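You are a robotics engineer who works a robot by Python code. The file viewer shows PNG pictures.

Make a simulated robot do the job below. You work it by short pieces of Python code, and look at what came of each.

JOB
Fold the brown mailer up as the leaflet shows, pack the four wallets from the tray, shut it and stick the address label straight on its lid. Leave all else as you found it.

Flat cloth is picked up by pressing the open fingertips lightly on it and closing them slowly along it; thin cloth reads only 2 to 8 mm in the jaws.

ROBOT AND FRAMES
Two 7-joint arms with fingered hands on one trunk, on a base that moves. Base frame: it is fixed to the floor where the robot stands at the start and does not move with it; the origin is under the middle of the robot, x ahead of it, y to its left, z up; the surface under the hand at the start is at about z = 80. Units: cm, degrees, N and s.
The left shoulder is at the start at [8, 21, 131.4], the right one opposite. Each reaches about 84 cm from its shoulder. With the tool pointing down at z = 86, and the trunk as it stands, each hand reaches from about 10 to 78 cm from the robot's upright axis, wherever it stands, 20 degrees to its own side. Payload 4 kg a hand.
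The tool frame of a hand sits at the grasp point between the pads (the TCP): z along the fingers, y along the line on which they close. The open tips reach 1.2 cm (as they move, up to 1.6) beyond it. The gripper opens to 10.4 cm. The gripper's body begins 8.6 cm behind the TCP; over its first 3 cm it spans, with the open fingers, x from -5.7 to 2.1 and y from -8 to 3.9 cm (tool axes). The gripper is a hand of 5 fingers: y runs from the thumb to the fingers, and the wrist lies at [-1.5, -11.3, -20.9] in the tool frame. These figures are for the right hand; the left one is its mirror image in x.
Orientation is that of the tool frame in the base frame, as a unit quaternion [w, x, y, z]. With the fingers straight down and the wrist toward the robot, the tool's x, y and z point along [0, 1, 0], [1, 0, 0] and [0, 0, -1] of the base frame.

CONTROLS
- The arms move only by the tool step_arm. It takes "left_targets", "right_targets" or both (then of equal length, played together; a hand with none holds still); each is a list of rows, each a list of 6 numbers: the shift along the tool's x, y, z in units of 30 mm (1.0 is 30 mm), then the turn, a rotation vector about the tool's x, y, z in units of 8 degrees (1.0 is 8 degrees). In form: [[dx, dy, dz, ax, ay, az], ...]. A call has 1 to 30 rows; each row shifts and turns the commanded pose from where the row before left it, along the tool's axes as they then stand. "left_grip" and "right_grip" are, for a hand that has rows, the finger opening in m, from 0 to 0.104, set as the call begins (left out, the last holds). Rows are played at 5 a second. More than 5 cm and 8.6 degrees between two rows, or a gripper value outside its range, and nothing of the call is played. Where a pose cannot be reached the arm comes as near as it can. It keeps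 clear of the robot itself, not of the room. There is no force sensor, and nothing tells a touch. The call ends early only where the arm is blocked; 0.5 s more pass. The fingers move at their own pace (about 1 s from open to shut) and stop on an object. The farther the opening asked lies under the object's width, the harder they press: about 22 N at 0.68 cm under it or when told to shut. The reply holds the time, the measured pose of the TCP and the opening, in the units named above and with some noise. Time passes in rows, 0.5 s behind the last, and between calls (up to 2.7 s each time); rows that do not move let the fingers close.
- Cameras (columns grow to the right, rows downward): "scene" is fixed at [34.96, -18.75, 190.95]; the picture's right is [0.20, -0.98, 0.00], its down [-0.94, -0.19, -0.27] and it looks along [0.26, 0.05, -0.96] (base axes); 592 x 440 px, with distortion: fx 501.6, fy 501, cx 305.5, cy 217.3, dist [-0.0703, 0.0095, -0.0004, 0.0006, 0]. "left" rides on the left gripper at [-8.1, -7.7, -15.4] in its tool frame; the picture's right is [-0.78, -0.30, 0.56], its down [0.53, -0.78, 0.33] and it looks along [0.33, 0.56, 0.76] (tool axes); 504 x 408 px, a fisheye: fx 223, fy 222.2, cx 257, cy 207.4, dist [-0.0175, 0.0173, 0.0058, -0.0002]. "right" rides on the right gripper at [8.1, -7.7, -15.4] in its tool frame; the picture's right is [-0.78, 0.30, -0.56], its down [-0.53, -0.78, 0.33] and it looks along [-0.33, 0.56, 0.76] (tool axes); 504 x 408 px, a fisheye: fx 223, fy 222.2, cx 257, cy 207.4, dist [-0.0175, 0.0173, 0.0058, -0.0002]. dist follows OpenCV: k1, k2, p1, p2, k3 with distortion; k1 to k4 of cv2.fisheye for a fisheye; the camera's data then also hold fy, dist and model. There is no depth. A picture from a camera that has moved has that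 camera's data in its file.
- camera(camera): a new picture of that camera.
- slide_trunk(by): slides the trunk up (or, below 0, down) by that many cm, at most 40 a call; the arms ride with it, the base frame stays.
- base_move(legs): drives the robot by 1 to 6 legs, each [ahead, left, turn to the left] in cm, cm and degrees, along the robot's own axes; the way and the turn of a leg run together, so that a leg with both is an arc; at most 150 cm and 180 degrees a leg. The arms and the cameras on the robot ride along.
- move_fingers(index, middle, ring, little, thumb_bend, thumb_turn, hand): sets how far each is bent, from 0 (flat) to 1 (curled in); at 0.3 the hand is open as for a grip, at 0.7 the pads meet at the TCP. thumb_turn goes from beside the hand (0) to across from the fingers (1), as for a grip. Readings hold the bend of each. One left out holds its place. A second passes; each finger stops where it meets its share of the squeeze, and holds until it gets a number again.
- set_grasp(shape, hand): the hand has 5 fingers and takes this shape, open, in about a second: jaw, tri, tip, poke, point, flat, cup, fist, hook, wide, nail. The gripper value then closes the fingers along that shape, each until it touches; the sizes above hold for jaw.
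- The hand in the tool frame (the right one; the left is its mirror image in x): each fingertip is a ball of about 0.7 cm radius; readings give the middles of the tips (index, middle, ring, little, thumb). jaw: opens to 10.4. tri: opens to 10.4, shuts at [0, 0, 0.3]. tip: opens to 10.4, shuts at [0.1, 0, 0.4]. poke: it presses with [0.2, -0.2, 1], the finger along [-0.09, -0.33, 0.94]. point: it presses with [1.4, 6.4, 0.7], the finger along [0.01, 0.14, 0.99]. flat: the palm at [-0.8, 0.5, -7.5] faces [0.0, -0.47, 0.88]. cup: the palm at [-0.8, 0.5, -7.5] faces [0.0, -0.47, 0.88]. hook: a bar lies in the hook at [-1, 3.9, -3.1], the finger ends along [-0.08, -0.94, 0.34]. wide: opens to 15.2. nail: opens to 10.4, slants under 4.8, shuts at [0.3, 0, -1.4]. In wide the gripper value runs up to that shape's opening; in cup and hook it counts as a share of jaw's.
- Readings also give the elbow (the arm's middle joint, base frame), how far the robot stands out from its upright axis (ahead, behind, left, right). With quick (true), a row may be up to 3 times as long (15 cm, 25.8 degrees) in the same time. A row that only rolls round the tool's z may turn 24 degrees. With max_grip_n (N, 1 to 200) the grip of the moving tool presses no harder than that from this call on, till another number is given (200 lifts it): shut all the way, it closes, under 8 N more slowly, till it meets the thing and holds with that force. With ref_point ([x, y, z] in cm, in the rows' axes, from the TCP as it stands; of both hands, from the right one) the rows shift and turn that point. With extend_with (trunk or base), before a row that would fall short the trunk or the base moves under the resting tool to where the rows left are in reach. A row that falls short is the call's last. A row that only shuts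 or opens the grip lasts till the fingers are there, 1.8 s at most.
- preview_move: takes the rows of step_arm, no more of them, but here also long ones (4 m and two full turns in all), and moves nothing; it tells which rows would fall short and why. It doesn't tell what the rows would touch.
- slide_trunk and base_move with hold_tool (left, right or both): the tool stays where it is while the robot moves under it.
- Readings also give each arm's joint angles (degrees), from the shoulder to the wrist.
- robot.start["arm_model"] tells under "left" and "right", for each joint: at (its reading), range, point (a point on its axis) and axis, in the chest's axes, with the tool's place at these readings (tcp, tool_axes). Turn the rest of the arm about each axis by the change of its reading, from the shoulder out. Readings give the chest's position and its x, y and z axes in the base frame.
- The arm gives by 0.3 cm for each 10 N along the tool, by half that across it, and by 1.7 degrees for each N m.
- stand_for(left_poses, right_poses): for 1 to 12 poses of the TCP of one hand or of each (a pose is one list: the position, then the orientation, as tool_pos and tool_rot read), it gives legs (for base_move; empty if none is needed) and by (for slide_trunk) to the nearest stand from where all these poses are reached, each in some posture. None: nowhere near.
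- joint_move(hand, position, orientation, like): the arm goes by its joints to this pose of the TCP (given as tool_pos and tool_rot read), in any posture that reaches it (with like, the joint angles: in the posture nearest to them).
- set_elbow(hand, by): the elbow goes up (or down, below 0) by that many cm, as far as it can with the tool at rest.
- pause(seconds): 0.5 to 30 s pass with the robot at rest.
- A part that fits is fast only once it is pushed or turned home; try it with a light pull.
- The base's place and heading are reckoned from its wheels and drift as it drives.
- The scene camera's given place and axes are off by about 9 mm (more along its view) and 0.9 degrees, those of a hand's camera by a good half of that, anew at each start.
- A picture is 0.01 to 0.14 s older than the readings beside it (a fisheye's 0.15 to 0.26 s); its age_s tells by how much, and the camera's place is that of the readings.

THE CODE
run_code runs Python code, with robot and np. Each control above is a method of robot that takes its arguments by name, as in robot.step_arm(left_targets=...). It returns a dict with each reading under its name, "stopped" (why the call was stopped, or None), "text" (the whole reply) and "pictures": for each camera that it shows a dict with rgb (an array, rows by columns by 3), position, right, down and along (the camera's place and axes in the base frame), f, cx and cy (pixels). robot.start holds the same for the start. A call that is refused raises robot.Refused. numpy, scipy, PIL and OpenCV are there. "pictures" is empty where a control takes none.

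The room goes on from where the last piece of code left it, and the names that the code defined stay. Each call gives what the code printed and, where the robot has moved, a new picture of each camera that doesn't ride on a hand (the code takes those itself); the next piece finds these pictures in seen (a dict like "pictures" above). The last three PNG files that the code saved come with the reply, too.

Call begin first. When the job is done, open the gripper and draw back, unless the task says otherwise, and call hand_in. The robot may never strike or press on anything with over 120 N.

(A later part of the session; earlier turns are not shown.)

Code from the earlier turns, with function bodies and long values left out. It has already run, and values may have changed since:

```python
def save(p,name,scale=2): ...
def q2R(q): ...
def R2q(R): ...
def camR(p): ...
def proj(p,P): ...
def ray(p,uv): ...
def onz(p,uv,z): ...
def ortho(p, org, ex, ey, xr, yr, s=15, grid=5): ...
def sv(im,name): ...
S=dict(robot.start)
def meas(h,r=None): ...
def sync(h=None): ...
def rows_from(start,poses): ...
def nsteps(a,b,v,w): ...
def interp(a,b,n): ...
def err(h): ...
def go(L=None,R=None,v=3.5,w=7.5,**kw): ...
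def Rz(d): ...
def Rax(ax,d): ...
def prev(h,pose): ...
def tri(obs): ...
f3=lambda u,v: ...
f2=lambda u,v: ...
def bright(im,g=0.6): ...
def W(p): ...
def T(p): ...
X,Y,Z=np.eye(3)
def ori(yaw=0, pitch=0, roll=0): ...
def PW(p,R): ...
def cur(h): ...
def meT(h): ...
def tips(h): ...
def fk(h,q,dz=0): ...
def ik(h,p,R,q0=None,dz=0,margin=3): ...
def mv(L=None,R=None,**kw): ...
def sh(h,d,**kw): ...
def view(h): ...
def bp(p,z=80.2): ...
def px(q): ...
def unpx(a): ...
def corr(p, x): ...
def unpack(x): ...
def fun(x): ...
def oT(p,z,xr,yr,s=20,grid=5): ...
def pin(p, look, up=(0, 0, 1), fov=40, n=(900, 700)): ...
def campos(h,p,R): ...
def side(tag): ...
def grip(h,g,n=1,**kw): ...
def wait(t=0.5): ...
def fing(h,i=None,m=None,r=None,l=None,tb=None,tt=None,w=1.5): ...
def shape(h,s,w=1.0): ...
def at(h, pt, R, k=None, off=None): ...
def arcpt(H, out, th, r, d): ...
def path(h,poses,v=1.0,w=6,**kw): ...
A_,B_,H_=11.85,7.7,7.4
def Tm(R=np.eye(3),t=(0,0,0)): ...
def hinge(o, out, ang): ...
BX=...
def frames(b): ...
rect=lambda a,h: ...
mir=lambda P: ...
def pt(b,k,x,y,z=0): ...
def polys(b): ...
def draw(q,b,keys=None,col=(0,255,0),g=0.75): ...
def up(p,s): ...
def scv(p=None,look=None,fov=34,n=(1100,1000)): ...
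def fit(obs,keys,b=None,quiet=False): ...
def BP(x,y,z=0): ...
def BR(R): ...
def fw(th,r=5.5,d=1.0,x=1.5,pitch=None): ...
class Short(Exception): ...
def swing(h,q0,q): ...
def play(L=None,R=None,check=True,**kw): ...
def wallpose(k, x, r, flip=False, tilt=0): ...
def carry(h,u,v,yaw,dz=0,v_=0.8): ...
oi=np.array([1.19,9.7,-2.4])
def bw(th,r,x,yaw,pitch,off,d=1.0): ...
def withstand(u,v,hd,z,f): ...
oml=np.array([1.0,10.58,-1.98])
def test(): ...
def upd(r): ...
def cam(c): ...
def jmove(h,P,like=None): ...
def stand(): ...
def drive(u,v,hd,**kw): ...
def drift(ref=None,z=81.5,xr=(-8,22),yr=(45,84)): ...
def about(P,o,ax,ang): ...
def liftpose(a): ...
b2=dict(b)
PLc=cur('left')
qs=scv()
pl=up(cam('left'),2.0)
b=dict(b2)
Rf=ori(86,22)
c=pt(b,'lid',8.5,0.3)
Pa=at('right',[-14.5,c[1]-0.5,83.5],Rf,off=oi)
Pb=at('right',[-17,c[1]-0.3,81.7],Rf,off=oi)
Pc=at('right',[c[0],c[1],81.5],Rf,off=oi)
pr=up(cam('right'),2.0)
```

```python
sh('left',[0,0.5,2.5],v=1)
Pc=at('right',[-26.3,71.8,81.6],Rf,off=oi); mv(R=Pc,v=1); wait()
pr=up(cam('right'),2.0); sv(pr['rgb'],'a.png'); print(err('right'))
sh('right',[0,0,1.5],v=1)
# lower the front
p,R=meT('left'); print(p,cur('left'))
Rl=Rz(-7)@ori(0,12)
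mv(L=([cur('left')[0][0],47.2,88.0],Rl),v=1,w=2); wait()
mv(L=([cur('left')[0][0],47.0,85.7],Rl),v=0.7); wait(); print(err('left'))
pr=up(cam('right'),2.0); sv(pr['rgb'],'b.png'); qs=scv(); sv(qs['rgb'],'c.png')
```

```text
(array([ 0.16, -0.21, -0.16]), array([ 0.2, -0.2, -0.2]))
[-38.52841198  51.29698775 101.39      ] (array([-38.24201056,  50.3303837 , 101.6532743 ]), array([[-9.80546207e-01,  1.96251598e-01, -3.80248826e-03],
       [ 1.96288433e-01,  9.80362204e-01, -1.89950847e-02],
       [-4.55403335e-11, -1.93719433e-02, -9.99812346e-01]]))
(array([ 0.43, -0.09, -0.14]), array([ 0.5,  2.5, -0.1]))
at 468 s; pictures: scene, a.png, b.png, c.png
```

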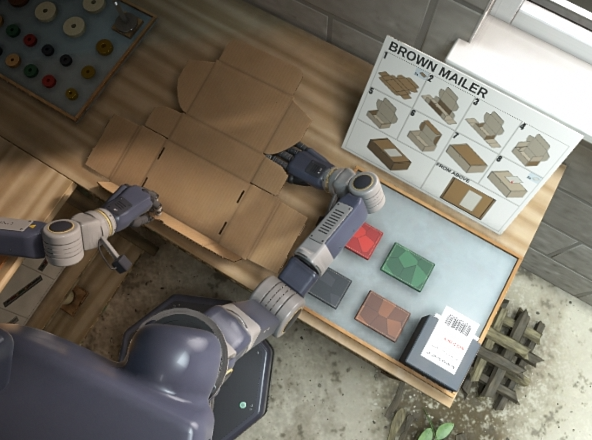

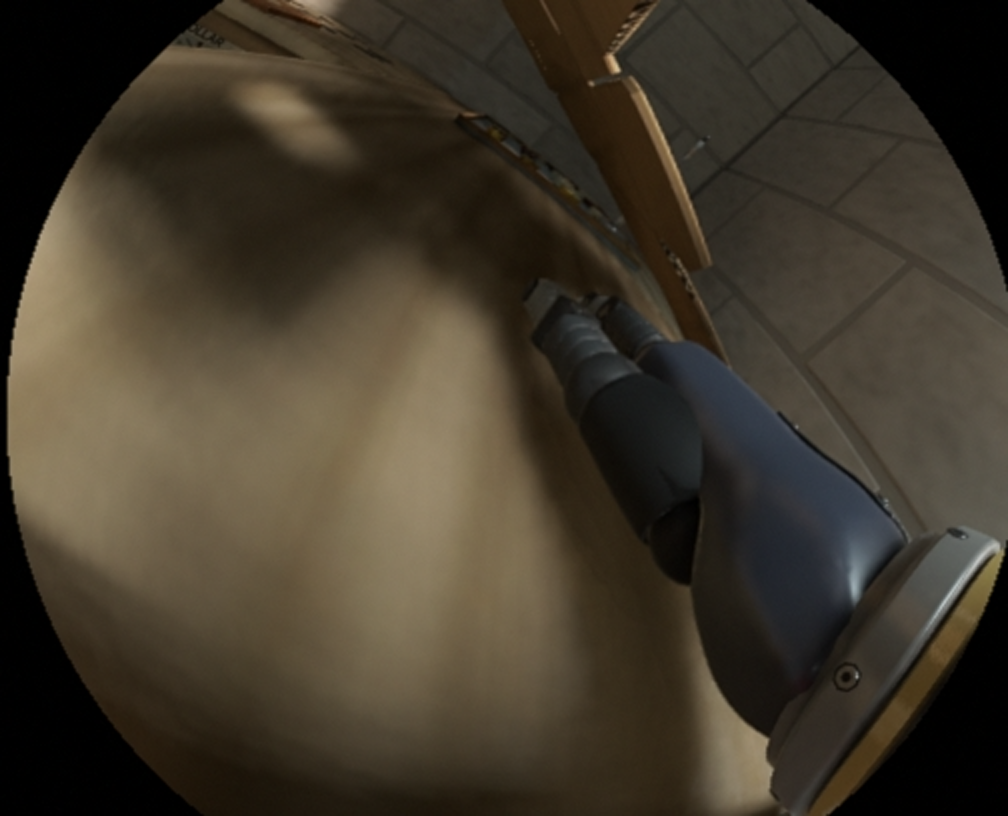

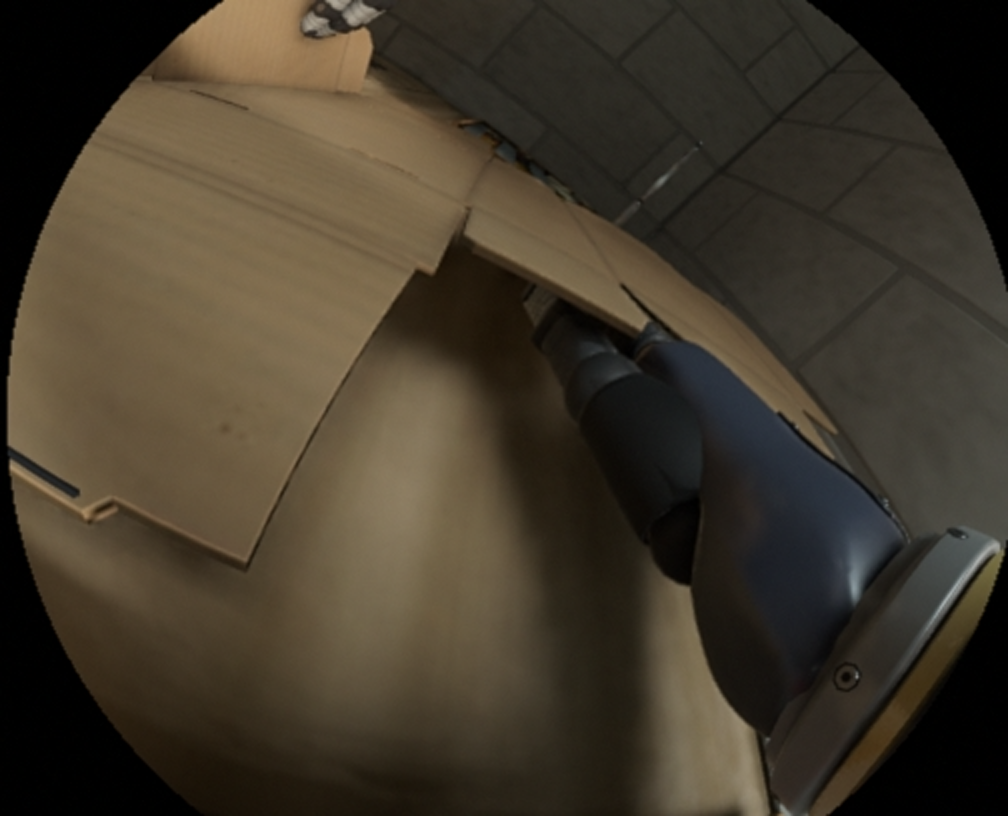

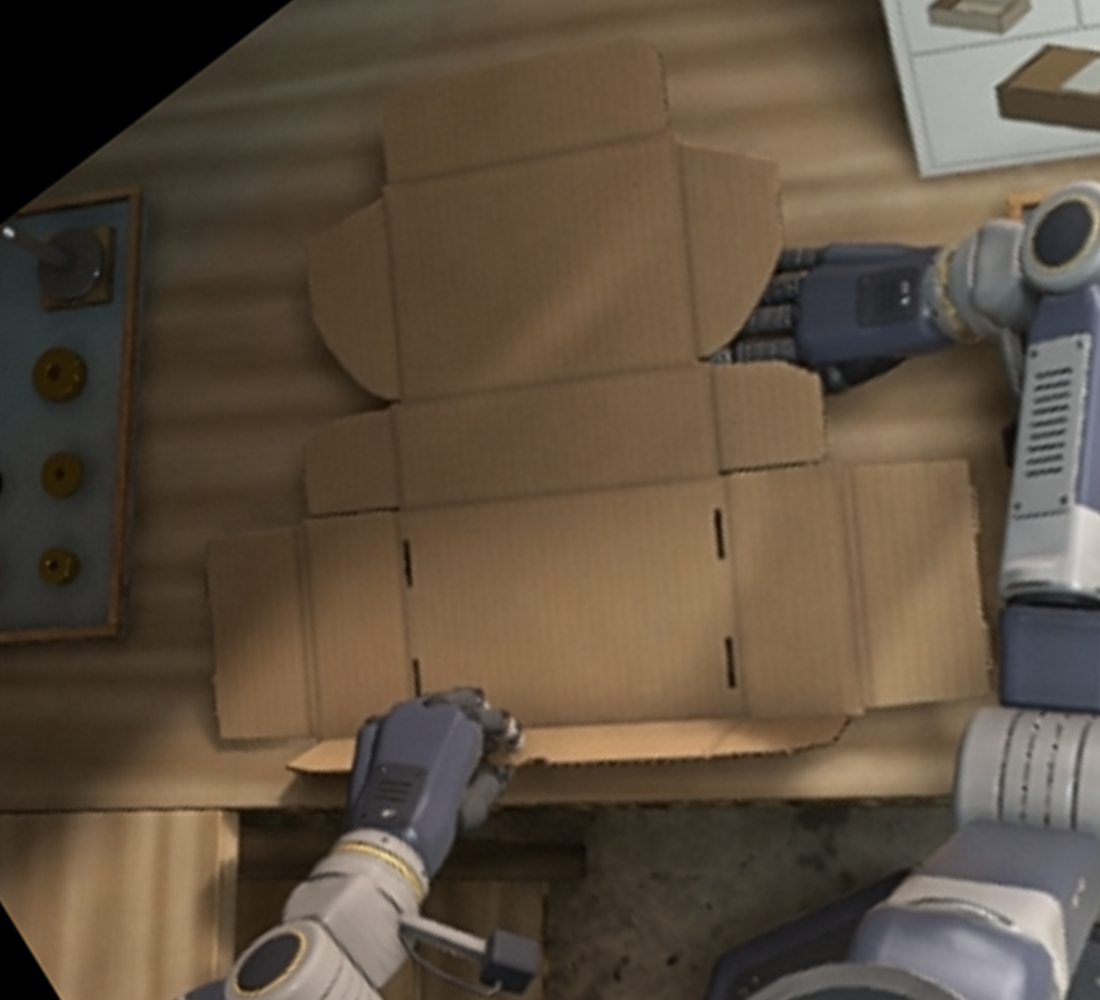

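```python
grip('left',0.04); wait(0.5); sh('left',[0,-0.5,6],v=1.5); sh('left',[0,0,6])
shape('left','flat',1.5); ft=fing('left',0.05,0.0,0.04,0.05,None,None,w=1.5); print(ft)
mv(L=at('left',[-37,59,92],ori(0,0),off=oml)); wait()
pl=up(cam('left'),2.0); sv(pl['rgb'],'b.png'); qs=scv(); sv(qs['rgb'],'c.png'); pr=up(cam('right'),2.0); print(S['left_joint angles'],T(S['left_elbow']))
```

```text
[[-1.15  9.41 -2.15]
 [ 1.18 10.64 -1.92]
 [ 3.19  9.16 -1.88]
 [ 5.36  7.22 -3.27]
 [-4.07  5.72 -4.69]]
[23.0, 60.1, -96.6, 116.3, 27.7, -84.7, 69.1] [-66.27275164  29.49647783 106.58      ]
at 480 s; pictures: scene, b.png, c.png
```

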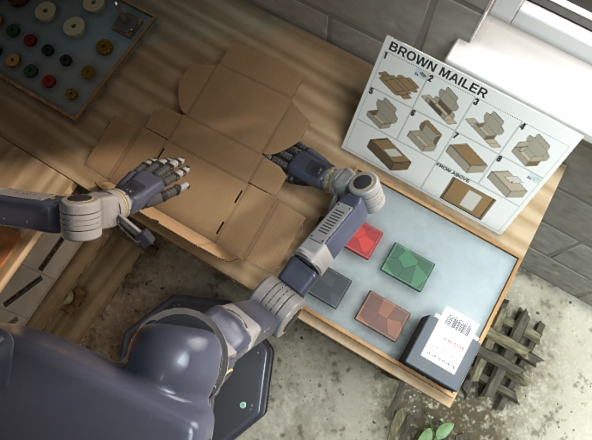

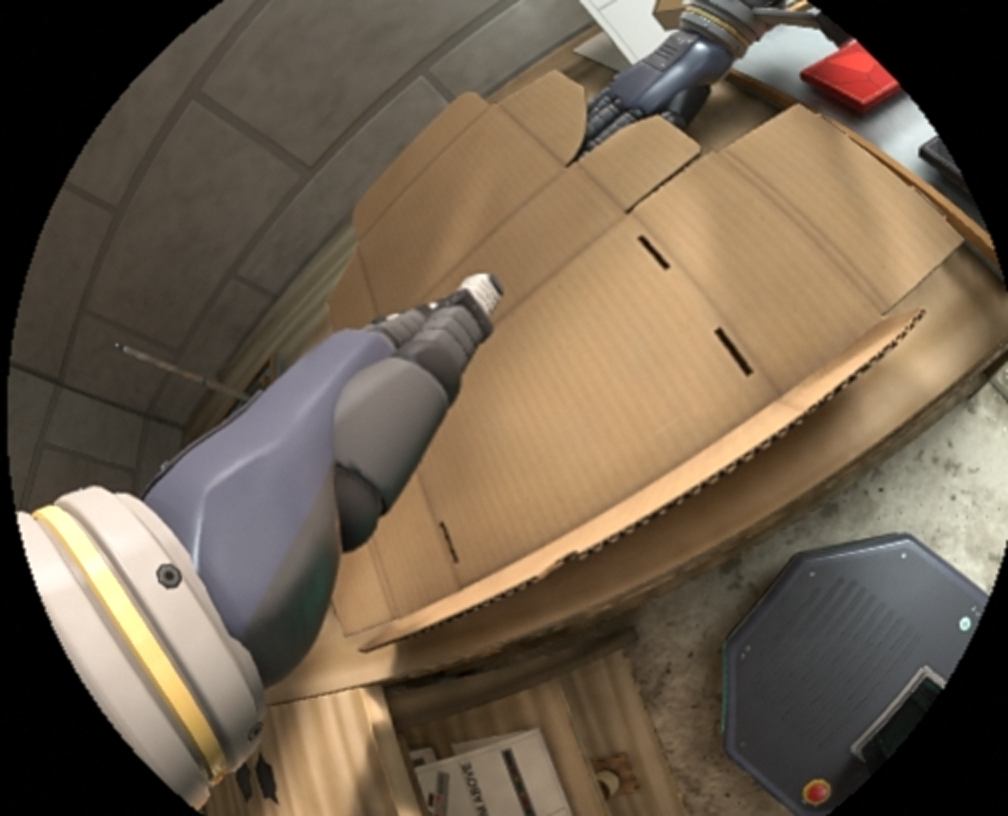

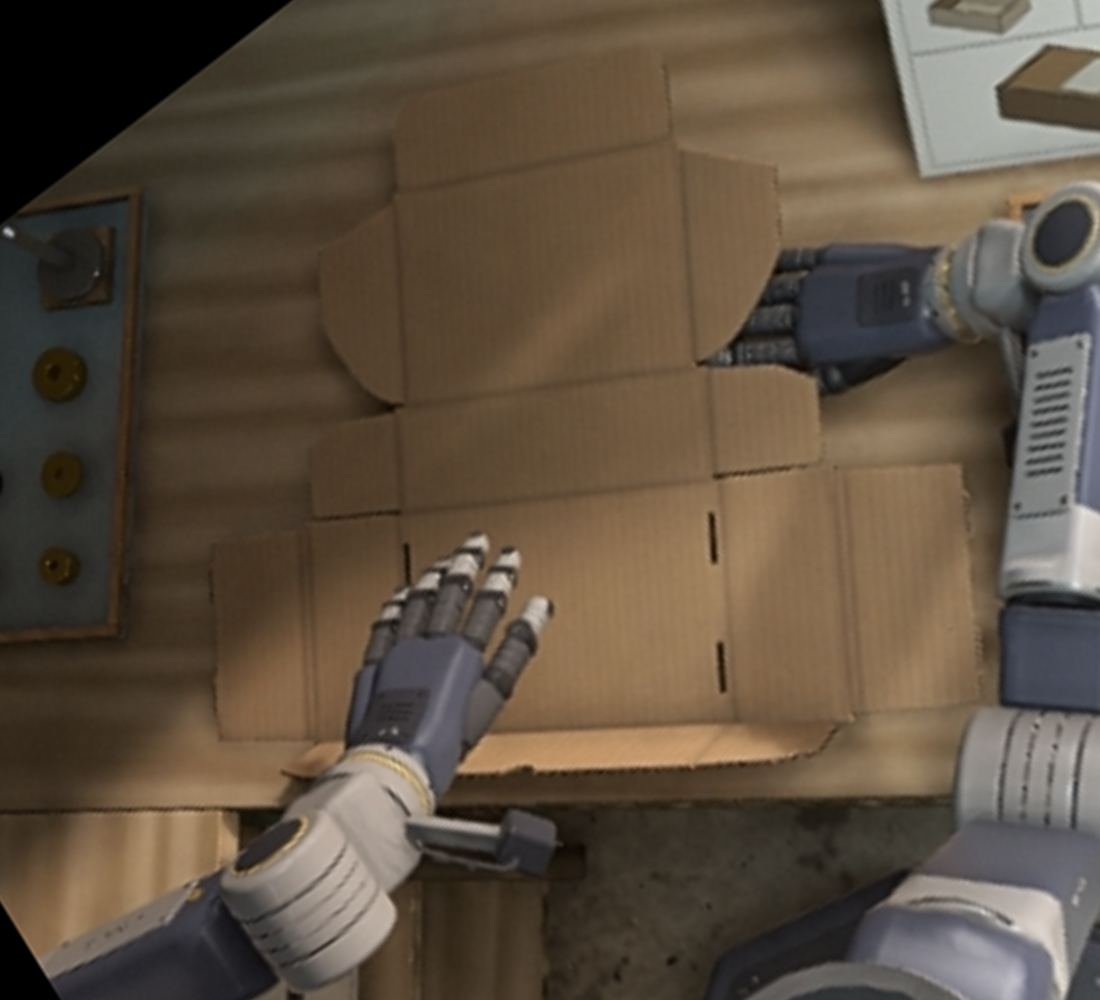

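```python
b=dict(BX); b.update(u=-35.5,v=56,z=81.3,tx=9,yaw=2,F=60,B=2)
fit([(qs,('lid',10.8,14.95),(679,144)),(qs,('lid',-10.8,14.95),(396,194)),(qs,('lid',10.8,0),(697,365)),(qs,('lid',-10.8,0),(405,404)),(qs,('floor',A_,B_),(717,477)),(qs,('floor',-A_,B_),(401,512)),(qs,('SR2',7.15,7.15),(976,703)),(qs,('SR2',-7.15,7.15),(961,464)),(qs,('SL2',-7.15,7.15),(220,739)),(qs,('F',0,7.4),(523,774)),
(pl,('F',0,7.4),(558,570)),(pl,('SR2',7.15,7.15),(962,240)),(pl,('SR2',-7.15,7.15),(798,103)),(pl,('floor',A_,B_),(628,211)),(pl,('lid',10.8,0),(566,168)),(pl,('lid',10.8,14.95),(497,104))],['u','v','z','yaw','tx','ty','F','B','lid'],b)
c=pt(b,'floor',0,-B_); cc=c+Rz(b['yaw'])@Y*B_
BX.update(u=cc[0],v=cc[1],yaw=b['yaw'],F=b['F'],B=20)
Rh=BR(ori(0,-2))
mv(L=at('left',BP(1.5,B_-2.0,5),Rh,off=oml)); mv(L=at('left',BP(1.5,B_-2.0,0.0),Rh,off=oml),v=0.8); wait()
print(err('left'),tips('left').round(2),tips('right').round(2))
pl=up(cam('left'),2.0); sv(draw(pl,BX),'b.png'); qs=scv(); sv(draw(qs,BX),'c.png')
```

```text
{'u': -35.58, 'v': 56.38, 'z': 82.14, 'yaw': 0.62, 'tx': 7.22, 'ty': -4.48, 'F': 72.6, 'B': 1.63, 'lid': -2.63} [0.42 0.14 0.11 0.16 0.17 0.34 0.19 0.09 0.21 0.36 0.29 0.27 0.19 0.41
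 0.16 0.22]
(array([0.19, 0.03, 0.24]), array([ 0.2, -0.2,  0.5])) [[-32.14  61.47  80.84]
 [-34.34  62.99  80.92]
 [-36.58  61.49  80.78]
 [-38.62  58.9   81.74]
 [-29.15  57.64  83.17]] [[-25.8   71.88  82.78]
 [-26.66  74.15  82.59]
 [-25.55  76.28  82.47]
 [-23.01  78.4   83.2 ]
 [-21.56  68.52  83.6 ]]
at 484 s; pictures: scene, b.png, c.png
```

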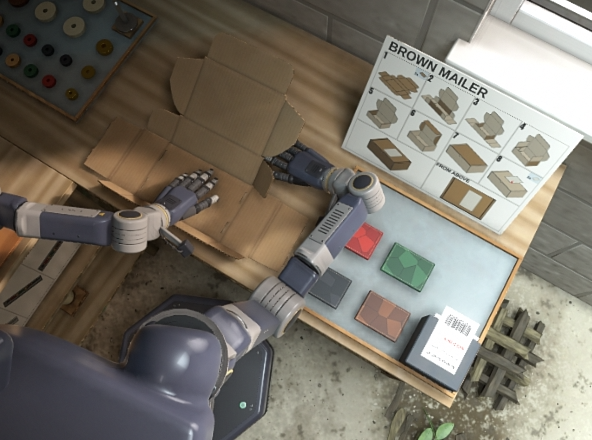

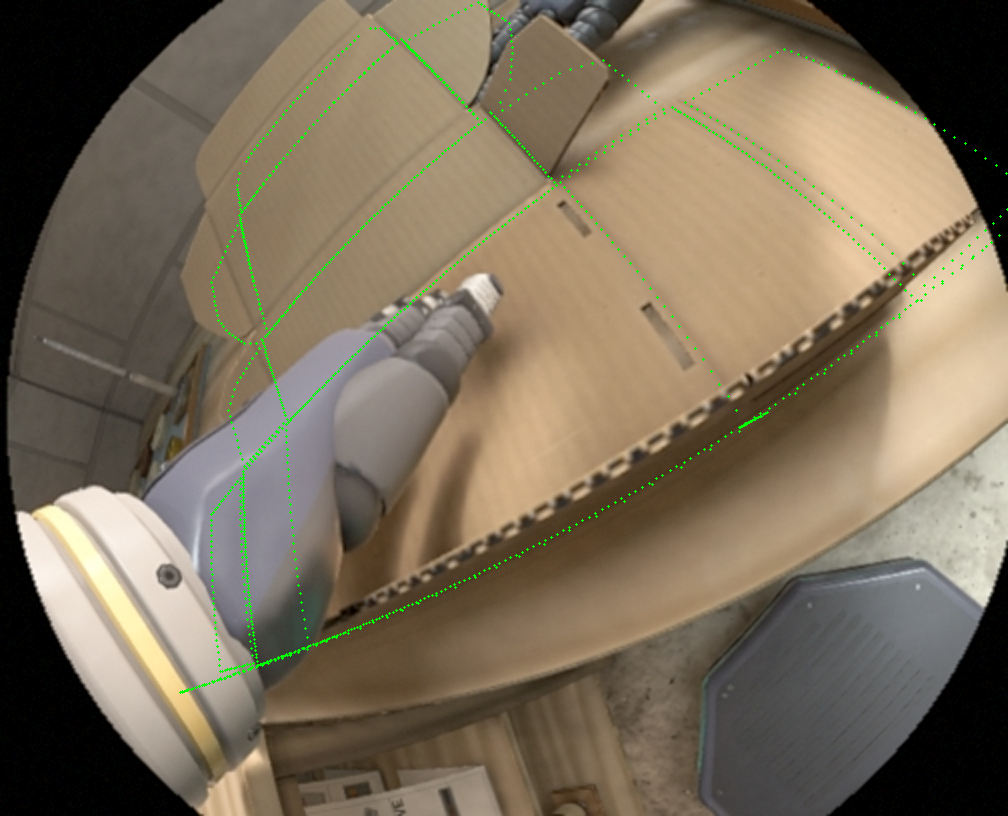

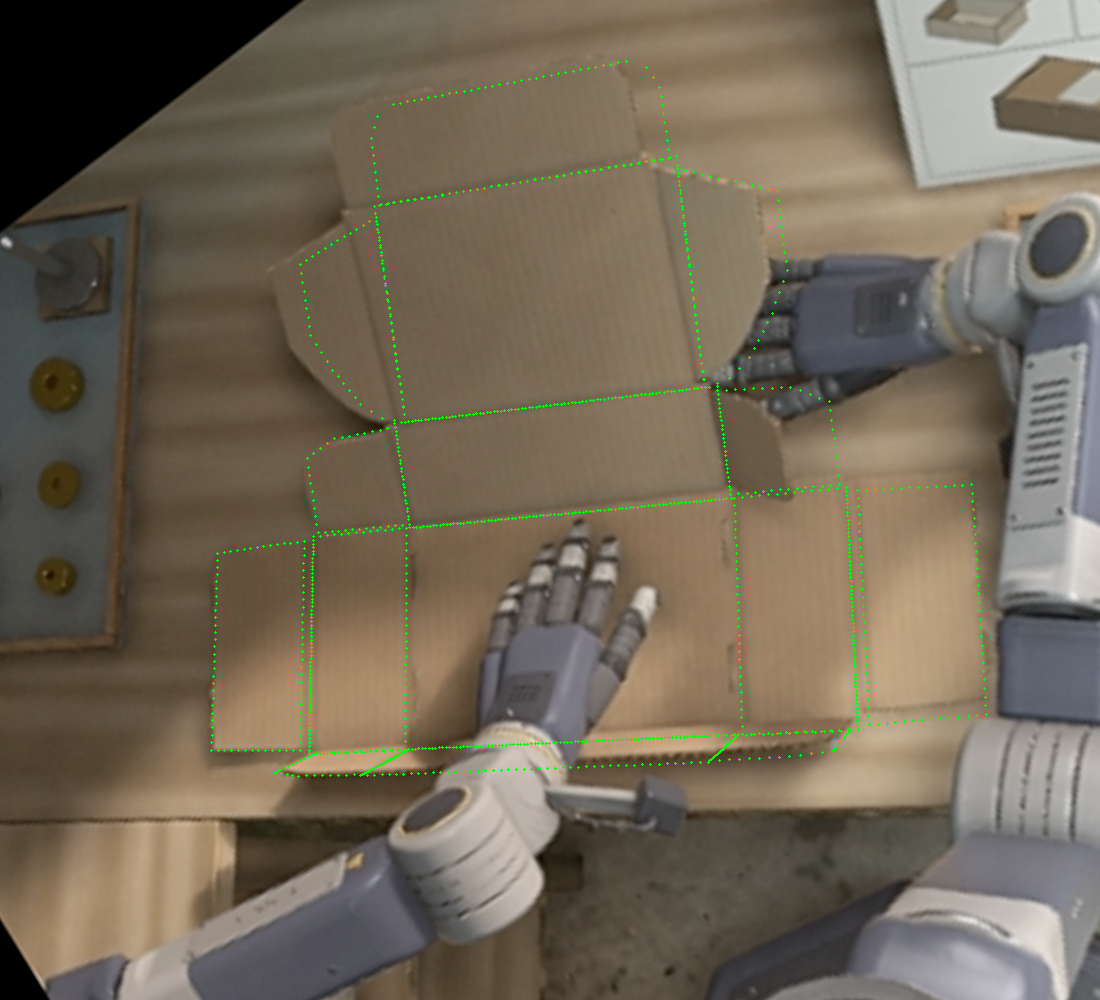

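```python
fit([(qs,('floor',A_,B_),(730,491)),(qs,('SR2',7.15,7.15),(986,701)),(qs,('SL2',-7.15,7.15),(213,751)),(qs,('lid',10.8,14.95),(648,157)),(qs,('lid',-10.8,14.95),(343,213)),(pl,('floor',A_,B_),(551,175)),(pl,('lid',10.8,0),(470,105))],['u','v','yaw','B'])
mv(L=(cur('left')[0]-[0,0,0.4],None),v=1)
path('right',[bw(th,r,x,yaw,pitch,oi) for th,r,x,yaw,pitch in [(32,9.5,9,88,22),(38,11,8.5,90,22),(46,11.5,8.3,92,21),(55,11.5,8.3,94,20),(65,11.5,8.3,95,18)]],v=0.8); wait()
print(err('right'),S['right_joint angles'],err('left'))
print(fing('right',None,None,None,None,1.0,0.85,w=2))
BX['B']=60; pl=up(cam('left'),2.0); sv(draw(pl,BX),'b.png'); qs=scv(); sv(draw(qs,BX),'c.png'); pr=up(cam('right'),2.0); sv(draw(pr,BX),'a.png')
```

```text
{'u': -35.52, 'v': 56.76, 'yaw': 1.48, 'B': 32.18} [0.2  0.13 0.01 0.17 0.23 0.32 0.35]
(array([ 0.16, -0.3 , -0.32]), array([ 0.1, -0. , -0.3])) [36.2, 38.3, -12.1, 57.1, 62.9, -99.9, -91.2] (array([0.36, 0.01, 0.19]), array([0.3, 0.2, 0.5]))
[[ 1.36  9.73 -2.58]
 [-1.11 10.49 -2.02]
 [-3.35  9.81 -2.4 ]
 [-5.51  7.56 -3.61]
 [ 4.1   5.1  -4.57]]
at 492 s; pictures: scene, b.png, c.png, a.png
```

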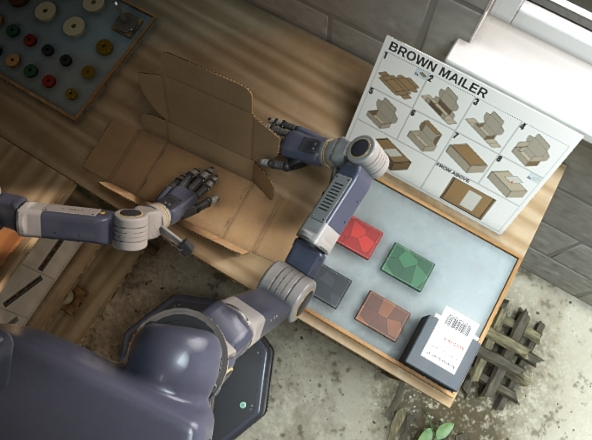

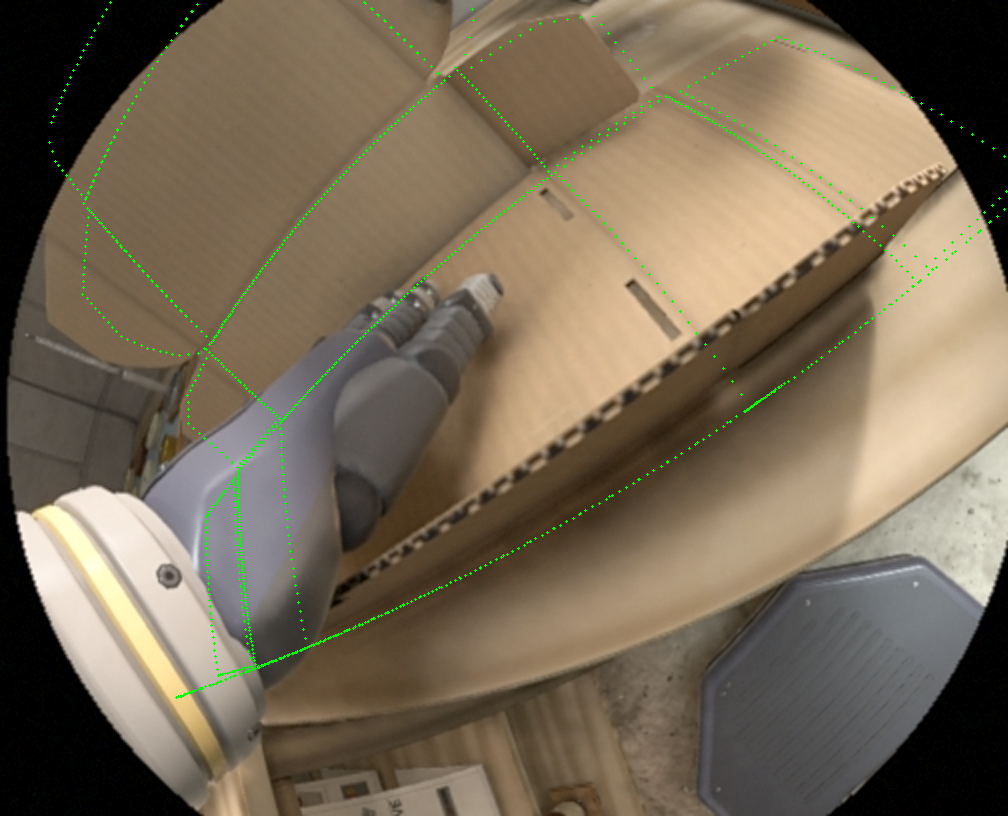

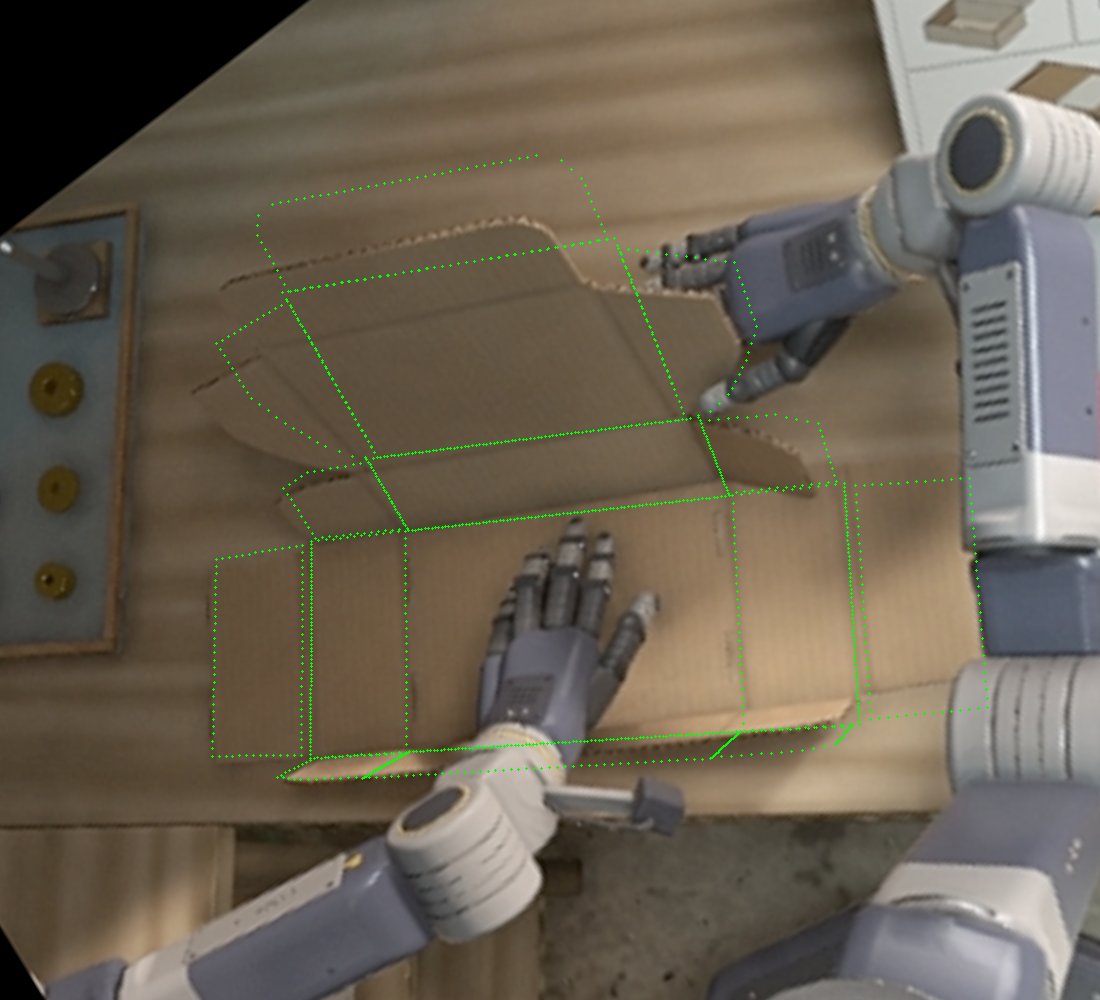

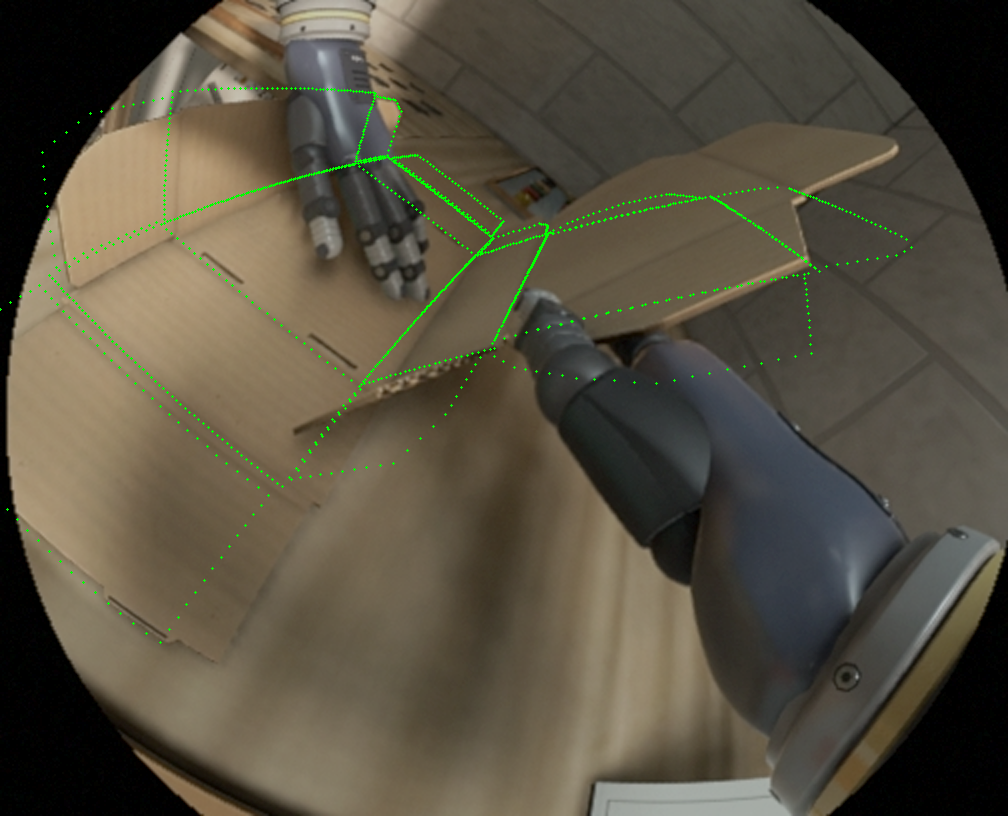

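```python
shape('right','flat',1.5)
path('right',[bw(th,r,x,yaw,pitch,oi) for th,r,x,yaw,pitch in [(55,11.5,8.3,94,20),(47,11.5,9,92,20),(42,11.5,12,90,20),(42,11.5,20.5,86,20)]],v=0.8); wait()
print(fing('right',None,None,None,None,1.0,0.85,w=3))
BX['B']=35; pl=up(cam('left'),2.0); sv(draw(pl,BX),'b.png'); qs=scv(); sv(draw(qs,BX),'c.png'); pr=up(cam('right'),2.0); sv(draw(pr,BX),'a.png')
```

```text
[[ 1.2   9.64 -2.58]
 [-1.11 10.49 -2.02]
 [-3.35  9.81 -2.4 ]
 [-5.51  7.56 -3.61]
 [ 4.06  4.22 -4.89]]
at 503 s; pictures: scene, b.png, c.png, a.png
```

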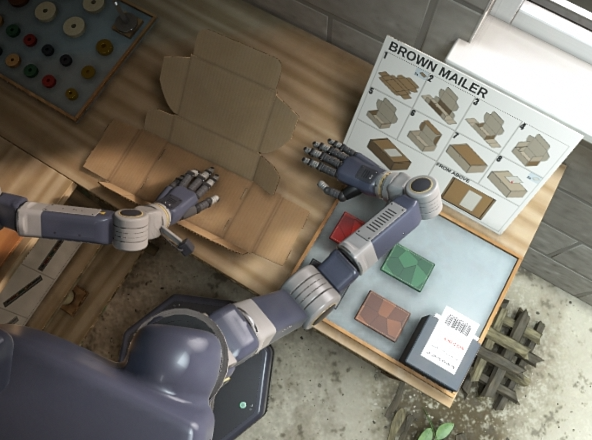

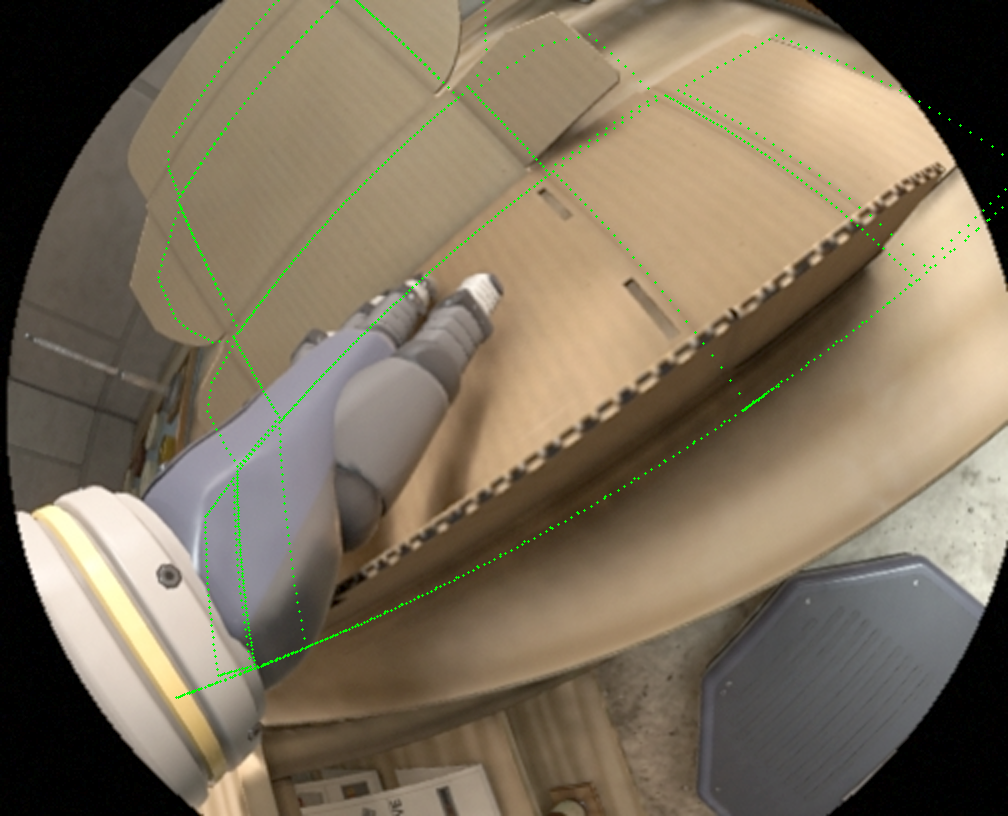

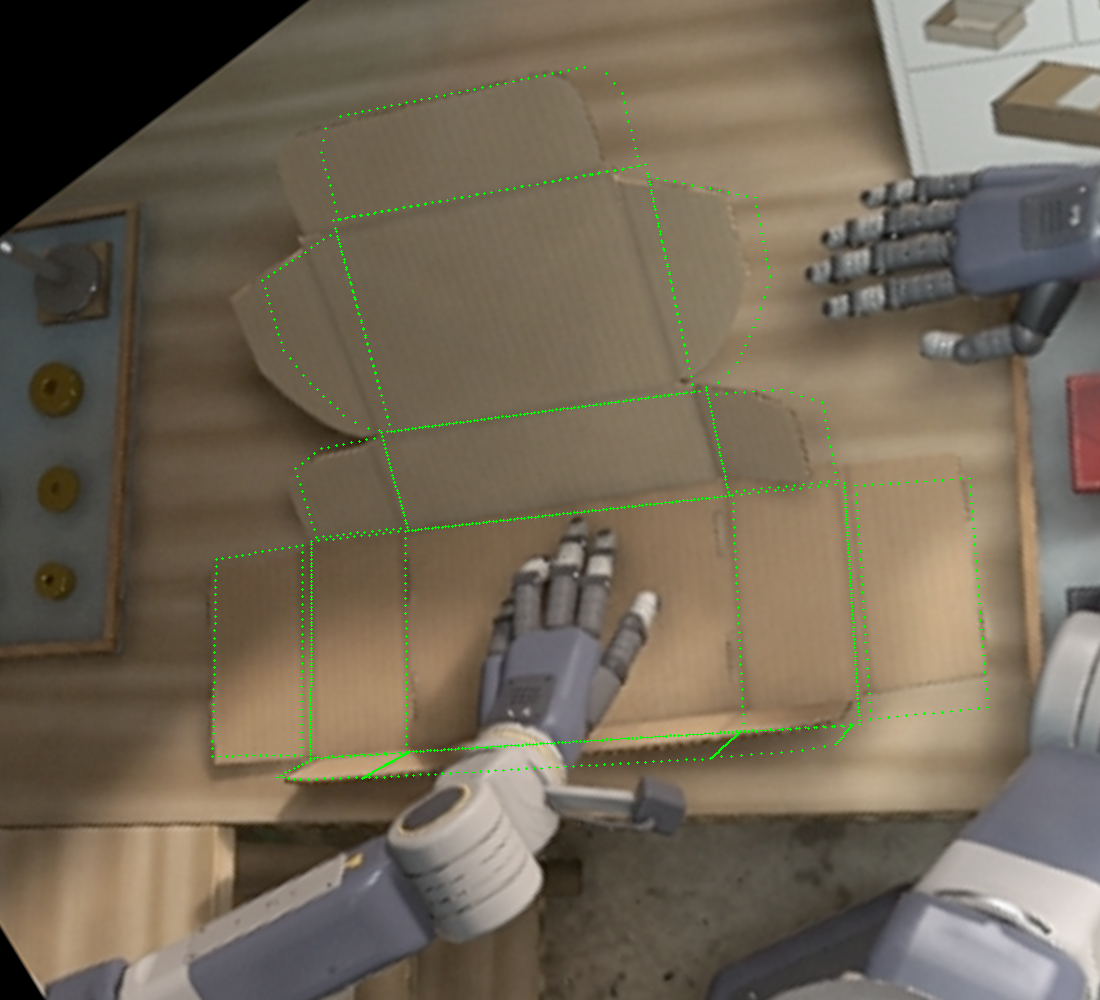

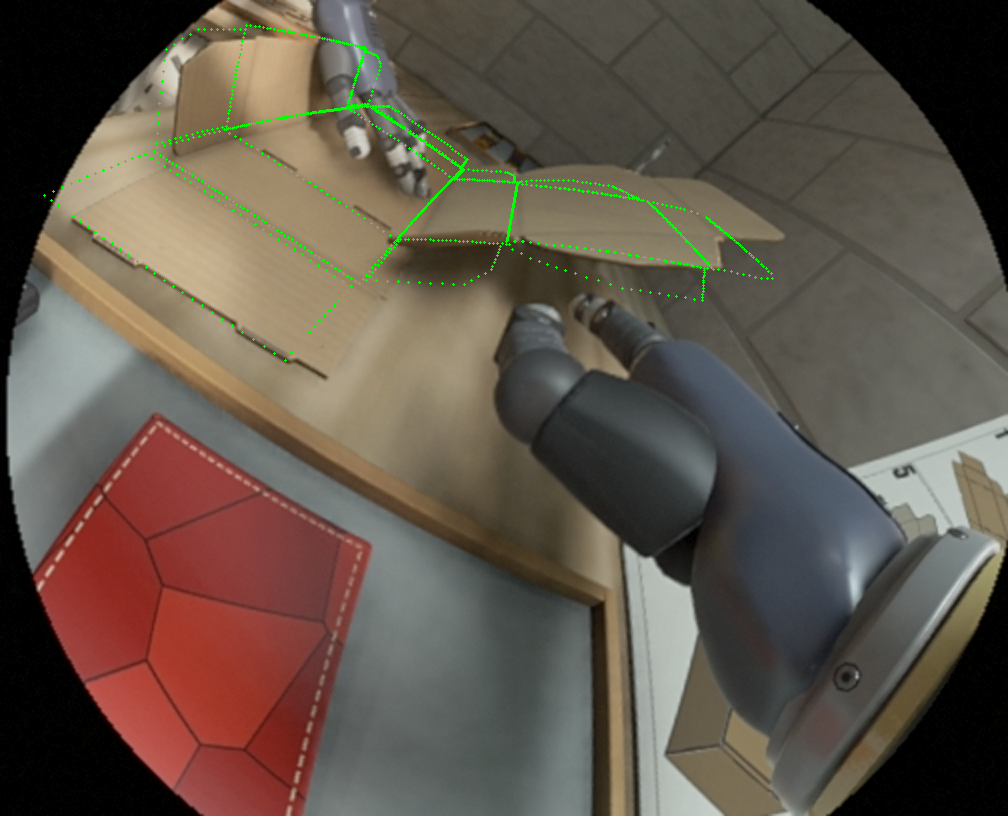

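```python
BX.update(DR=15,BR=20,lid=3)
fit([(qs,('floor',A_,B_),(723,481)),(qs,('SR2',7.15,7.15),(986,675)),(qs,('SR2',-7.15,7.15),(961,455)),(qs,('SL2',-7.15,7.15),(213,765)),(qs,('lid',10.8,14.95),(612,173)),(qs,('lid',-10.8,14.95),(301,240)),(qs,('lid',10.8,0),(681,381)),(pl,('floor',A_,B_),(529,168)),(pl,('lid',10.8,0),(436,92)),(pr,('SR2',-7.15,7.15),(327,376)),(pr,('lid',10.8,14.95),(717,240))],['u','v','yaw','B','lid'])
print(S['left_fingertips'],tips('left').round(2),err('left'))
sh('right',[0,0,3]); shape('right','point',3); print(S['right_fingertips'])
op=np.array(S['right_fingertips'][0])
for th,r,x,yaw,pitch in [(36,12,19,90,42),(36,12,8.3,92,42),(60,11.5,8.3,95,38),(90,11,8.3,98,30),(90,5.8,9,100,22),(125,5.8,9,98,20)]:
    P=bw(th,r,x,yaw,pitch,op); q,e_,pts=ik('right',*P); print(th,P[0].round(1),q.round(0),round(e_,2),pts[3].round(0),pts[5].round(0),campos('right',*P)[0].round(0))
```

```text
{'u': -35.72, 'v': 57.23, 'yaw': 4.16, 'B': 42.66, 'lid': -1.11} [0.01 0.18 0.26 0.15 0.42 0.22 0.3  0.43 0.27 0.08 0.37]
[[-0.97, 10.36, -3.56], [1.16, 11.53, -3.29], [3.22, 8.96, -3.22], [5.36, 7.22, -3.27], [-4.07, 5.72, -4.69]] [[-32.35  62.31  81.25]
 [-34.5   63.43  80.93]
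 [-36.52  60.82  80.99]
 [-38.63  59.05  81.13]
 [-29.17  57.79  82.59]] (array([0.28, 0.03, 0.15]), array([0.4, 0.6, 0.4]))
[[1.34, 6.15, 0.04], [-0.97, -0.66, -5.67], [-2.46, -1.04, -6.31], [-3.66, -1.05, -6.7], [1.79, 3.11, -2.63]]
36 [-13.6  78.2  82.2] [  41.   58.    1.    5.   69. -101. -122.] 2.15 [ -0.  53. 104.] [ 8. 79. 92.] [ 3. 71. 89.]
36 [-24.3  77.6  82.2] [  29.   57.    2.    5.   72.  -94. -120.] 0.78 [ -5.  53. 103.] [-2. 81. 91.] [-8. 71. 89.]
60 [-23.9  74.2  85.8] [  30.   45.   -3.   34.   75. -100. -104.] 0.0 [-5. 49. 99.] [-3. 79. 95.] [-7. 69. 93.]
90 [-23.1  68.9  88. ] [  33.   35.   -9.   60.   73. -105.  -90.] 0.0 [-4. 45. 96.] [ -4.  75. 100.] [-7. 64. 97.]
90 [-22.2  69.3  83.6] [  33.   36.  -13.   56.   66. -102.  -96.] 0.0 [-4. 45. 96.] [-5. 75. 99.] [-8. 65. 95.]
125 [-21.7  65.6  83.3] [  36.   27.  -14.   70.   64. -103.  -91.] 0.0 [-4. 41. 94.] [-5. 71. 99.] [-8. 60. 95.]
at 508 s; pictures: scene
```

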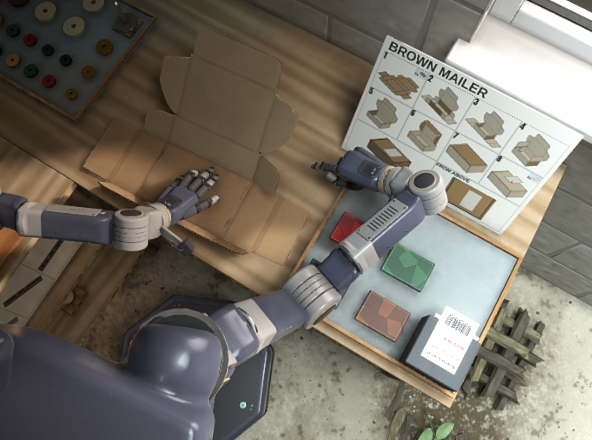

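```python
sh('left',[0,-1,3.5],v=1.5,max_grip_n=200)
ft=fing('left',0.02,0.05,0.02,0.05,None,None,w=2); print(ft)
oml=ft[1].copy(); Rh=BR(ori(0,0))
mv(L=at('left',BP(5,B_-1.9,3),Rh,off=oml)); 
for z in (0.8,0.4,0.0,-0.3):
    mv(L=at('left',BP(5,B_-1.9,z),Rh,off=oml),v=0.8); wait()
    print(z,err('left'),tips('left')[:3].round(2).tolist(),S['left_fingertips'][:3])
```

```text
[[-1.05  9.4  -2.18]
 [ 1.11 10.03 -1.3 ]
 [ 3.14  9.51 -2.23]
 [ 5.36  7.22 -3.27]
 [-3.97  5.76 -4.78]]
0.8 (array([ 0.23, -0.05,  0.07]), array([0.3, 0.9, 0.1])) [[-29.01, 63.17, 81.64], [-31.16, 63.46, 80.6], [-33.19, 62.97, 81.69]] [[-1.05, 9.4, -2.18], [1.08, 9.87, -1.15], [3.14, 9.51, -2.23]]
0.4 (array([ 0.14, -0.04,  0.07]), array([0. , 0.3, 0.4])) [[-29.03, 63.06, 81.35], [-31.25, 63.64, 80.65], [-33.21, 62.84, 81.39]] [[-1.05, 9.4, -2.18], [1.12, 10.16, -1.49], [3.14, 9.51, -2.23]]
0.0 (array([ 0.17, -0.11,  0.37]), array([-0.2, -0.3,  0.2])) [[-28.94, 63.09, 81.36], [-31.3, 63.7, 80.68], [-33.13, 62.88, 81.4]] [[-1.05, 9.4, -2.18], [1.25, 10.19, -1.5], [3.14, 9.51, -2.23]]
-0.3 (array([ 0.11, -0.04,  0.47]), array([-0.3, -0.7,  0. ])) [[-28.97, 62.99, 81.23], [-31.22, 63.77, 80.61], [-33.15, 62.79, 81.27]] [[-1.05, 9.4, -2.18], [1.14, 10.34, -1.56], [3.14, 9.51, -2.23]]
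at 519 s; pictures: scene
```

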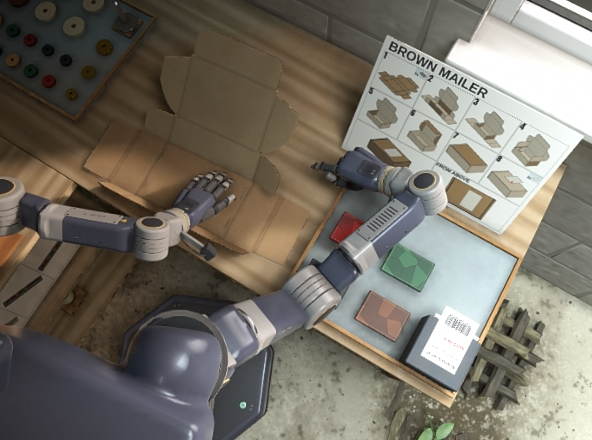

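```python
sh('left',[0,0,1.5],v=1); ft=fing('left',0.055,0.0,0.05,0.05,None,None,w=1.5); print(ft); oml=ft[1].copy()
mv(L=at('left',BP(5,B_-1.6,0.0),Rh,off=oml),v=0.7); wait(); print(err('left'),tips('left')[:3].round(2).tolist())
Pa=bw(36,12,19,78,38,op); mv(R=Pa,v=2)
path('right',[bw(th,r,x,yaw,pitch,op) for th,r,x,yaw,pitch in [(36,12,13,82,40),(37,12,8.3,86,40),(48,12,8.3,90,39),(60,11.5,8.3,94,37),(70,11.2,8.3,96,35),(80,11,8.3,97,32),(90,11,8.3,98,30),(98,11,8.3,98,28)]],v=0.9); wait()
print(err('right'),S['right_fingertips'][0],err('left'))
BX['B']=95; pl=up(cam('left'),2.0); sv(draw(pl,BX),'b.png'); qs=scv(); sv(draw(qs,BX),'c.png'); pr=up(cam('right'),2.0); sv(draw(pr,BX),'a.png')
```

```text
[[-1.09  9.09 -1.77]
 [ 1.11 10.63 -2.  ]
 [ 3.2   9.25 -1.9 ]
 [ 5.36  7.22 -3.27]
 [-3.97  5.76 -4.78]]
(array([ 0.29, -0.13,  0.47]), array([-0.4, -0.8,  0.4])) [[-28.94, 62.86, 80.83], [-31.07, 64.27, 81.1], [-33.2, 62.66, 80.84]]
(array([ 0.16, -0.32,  0.03]), array([ 0.1,  0.3, -0.6])) [1.26, 6.38, -0.05] (array([ 0.37, -0.11,  0.3 ]), array([ 0.2, -0.6, -0.3]))
at 532 s; pictures: scene, b.png, c.png, a.png
```

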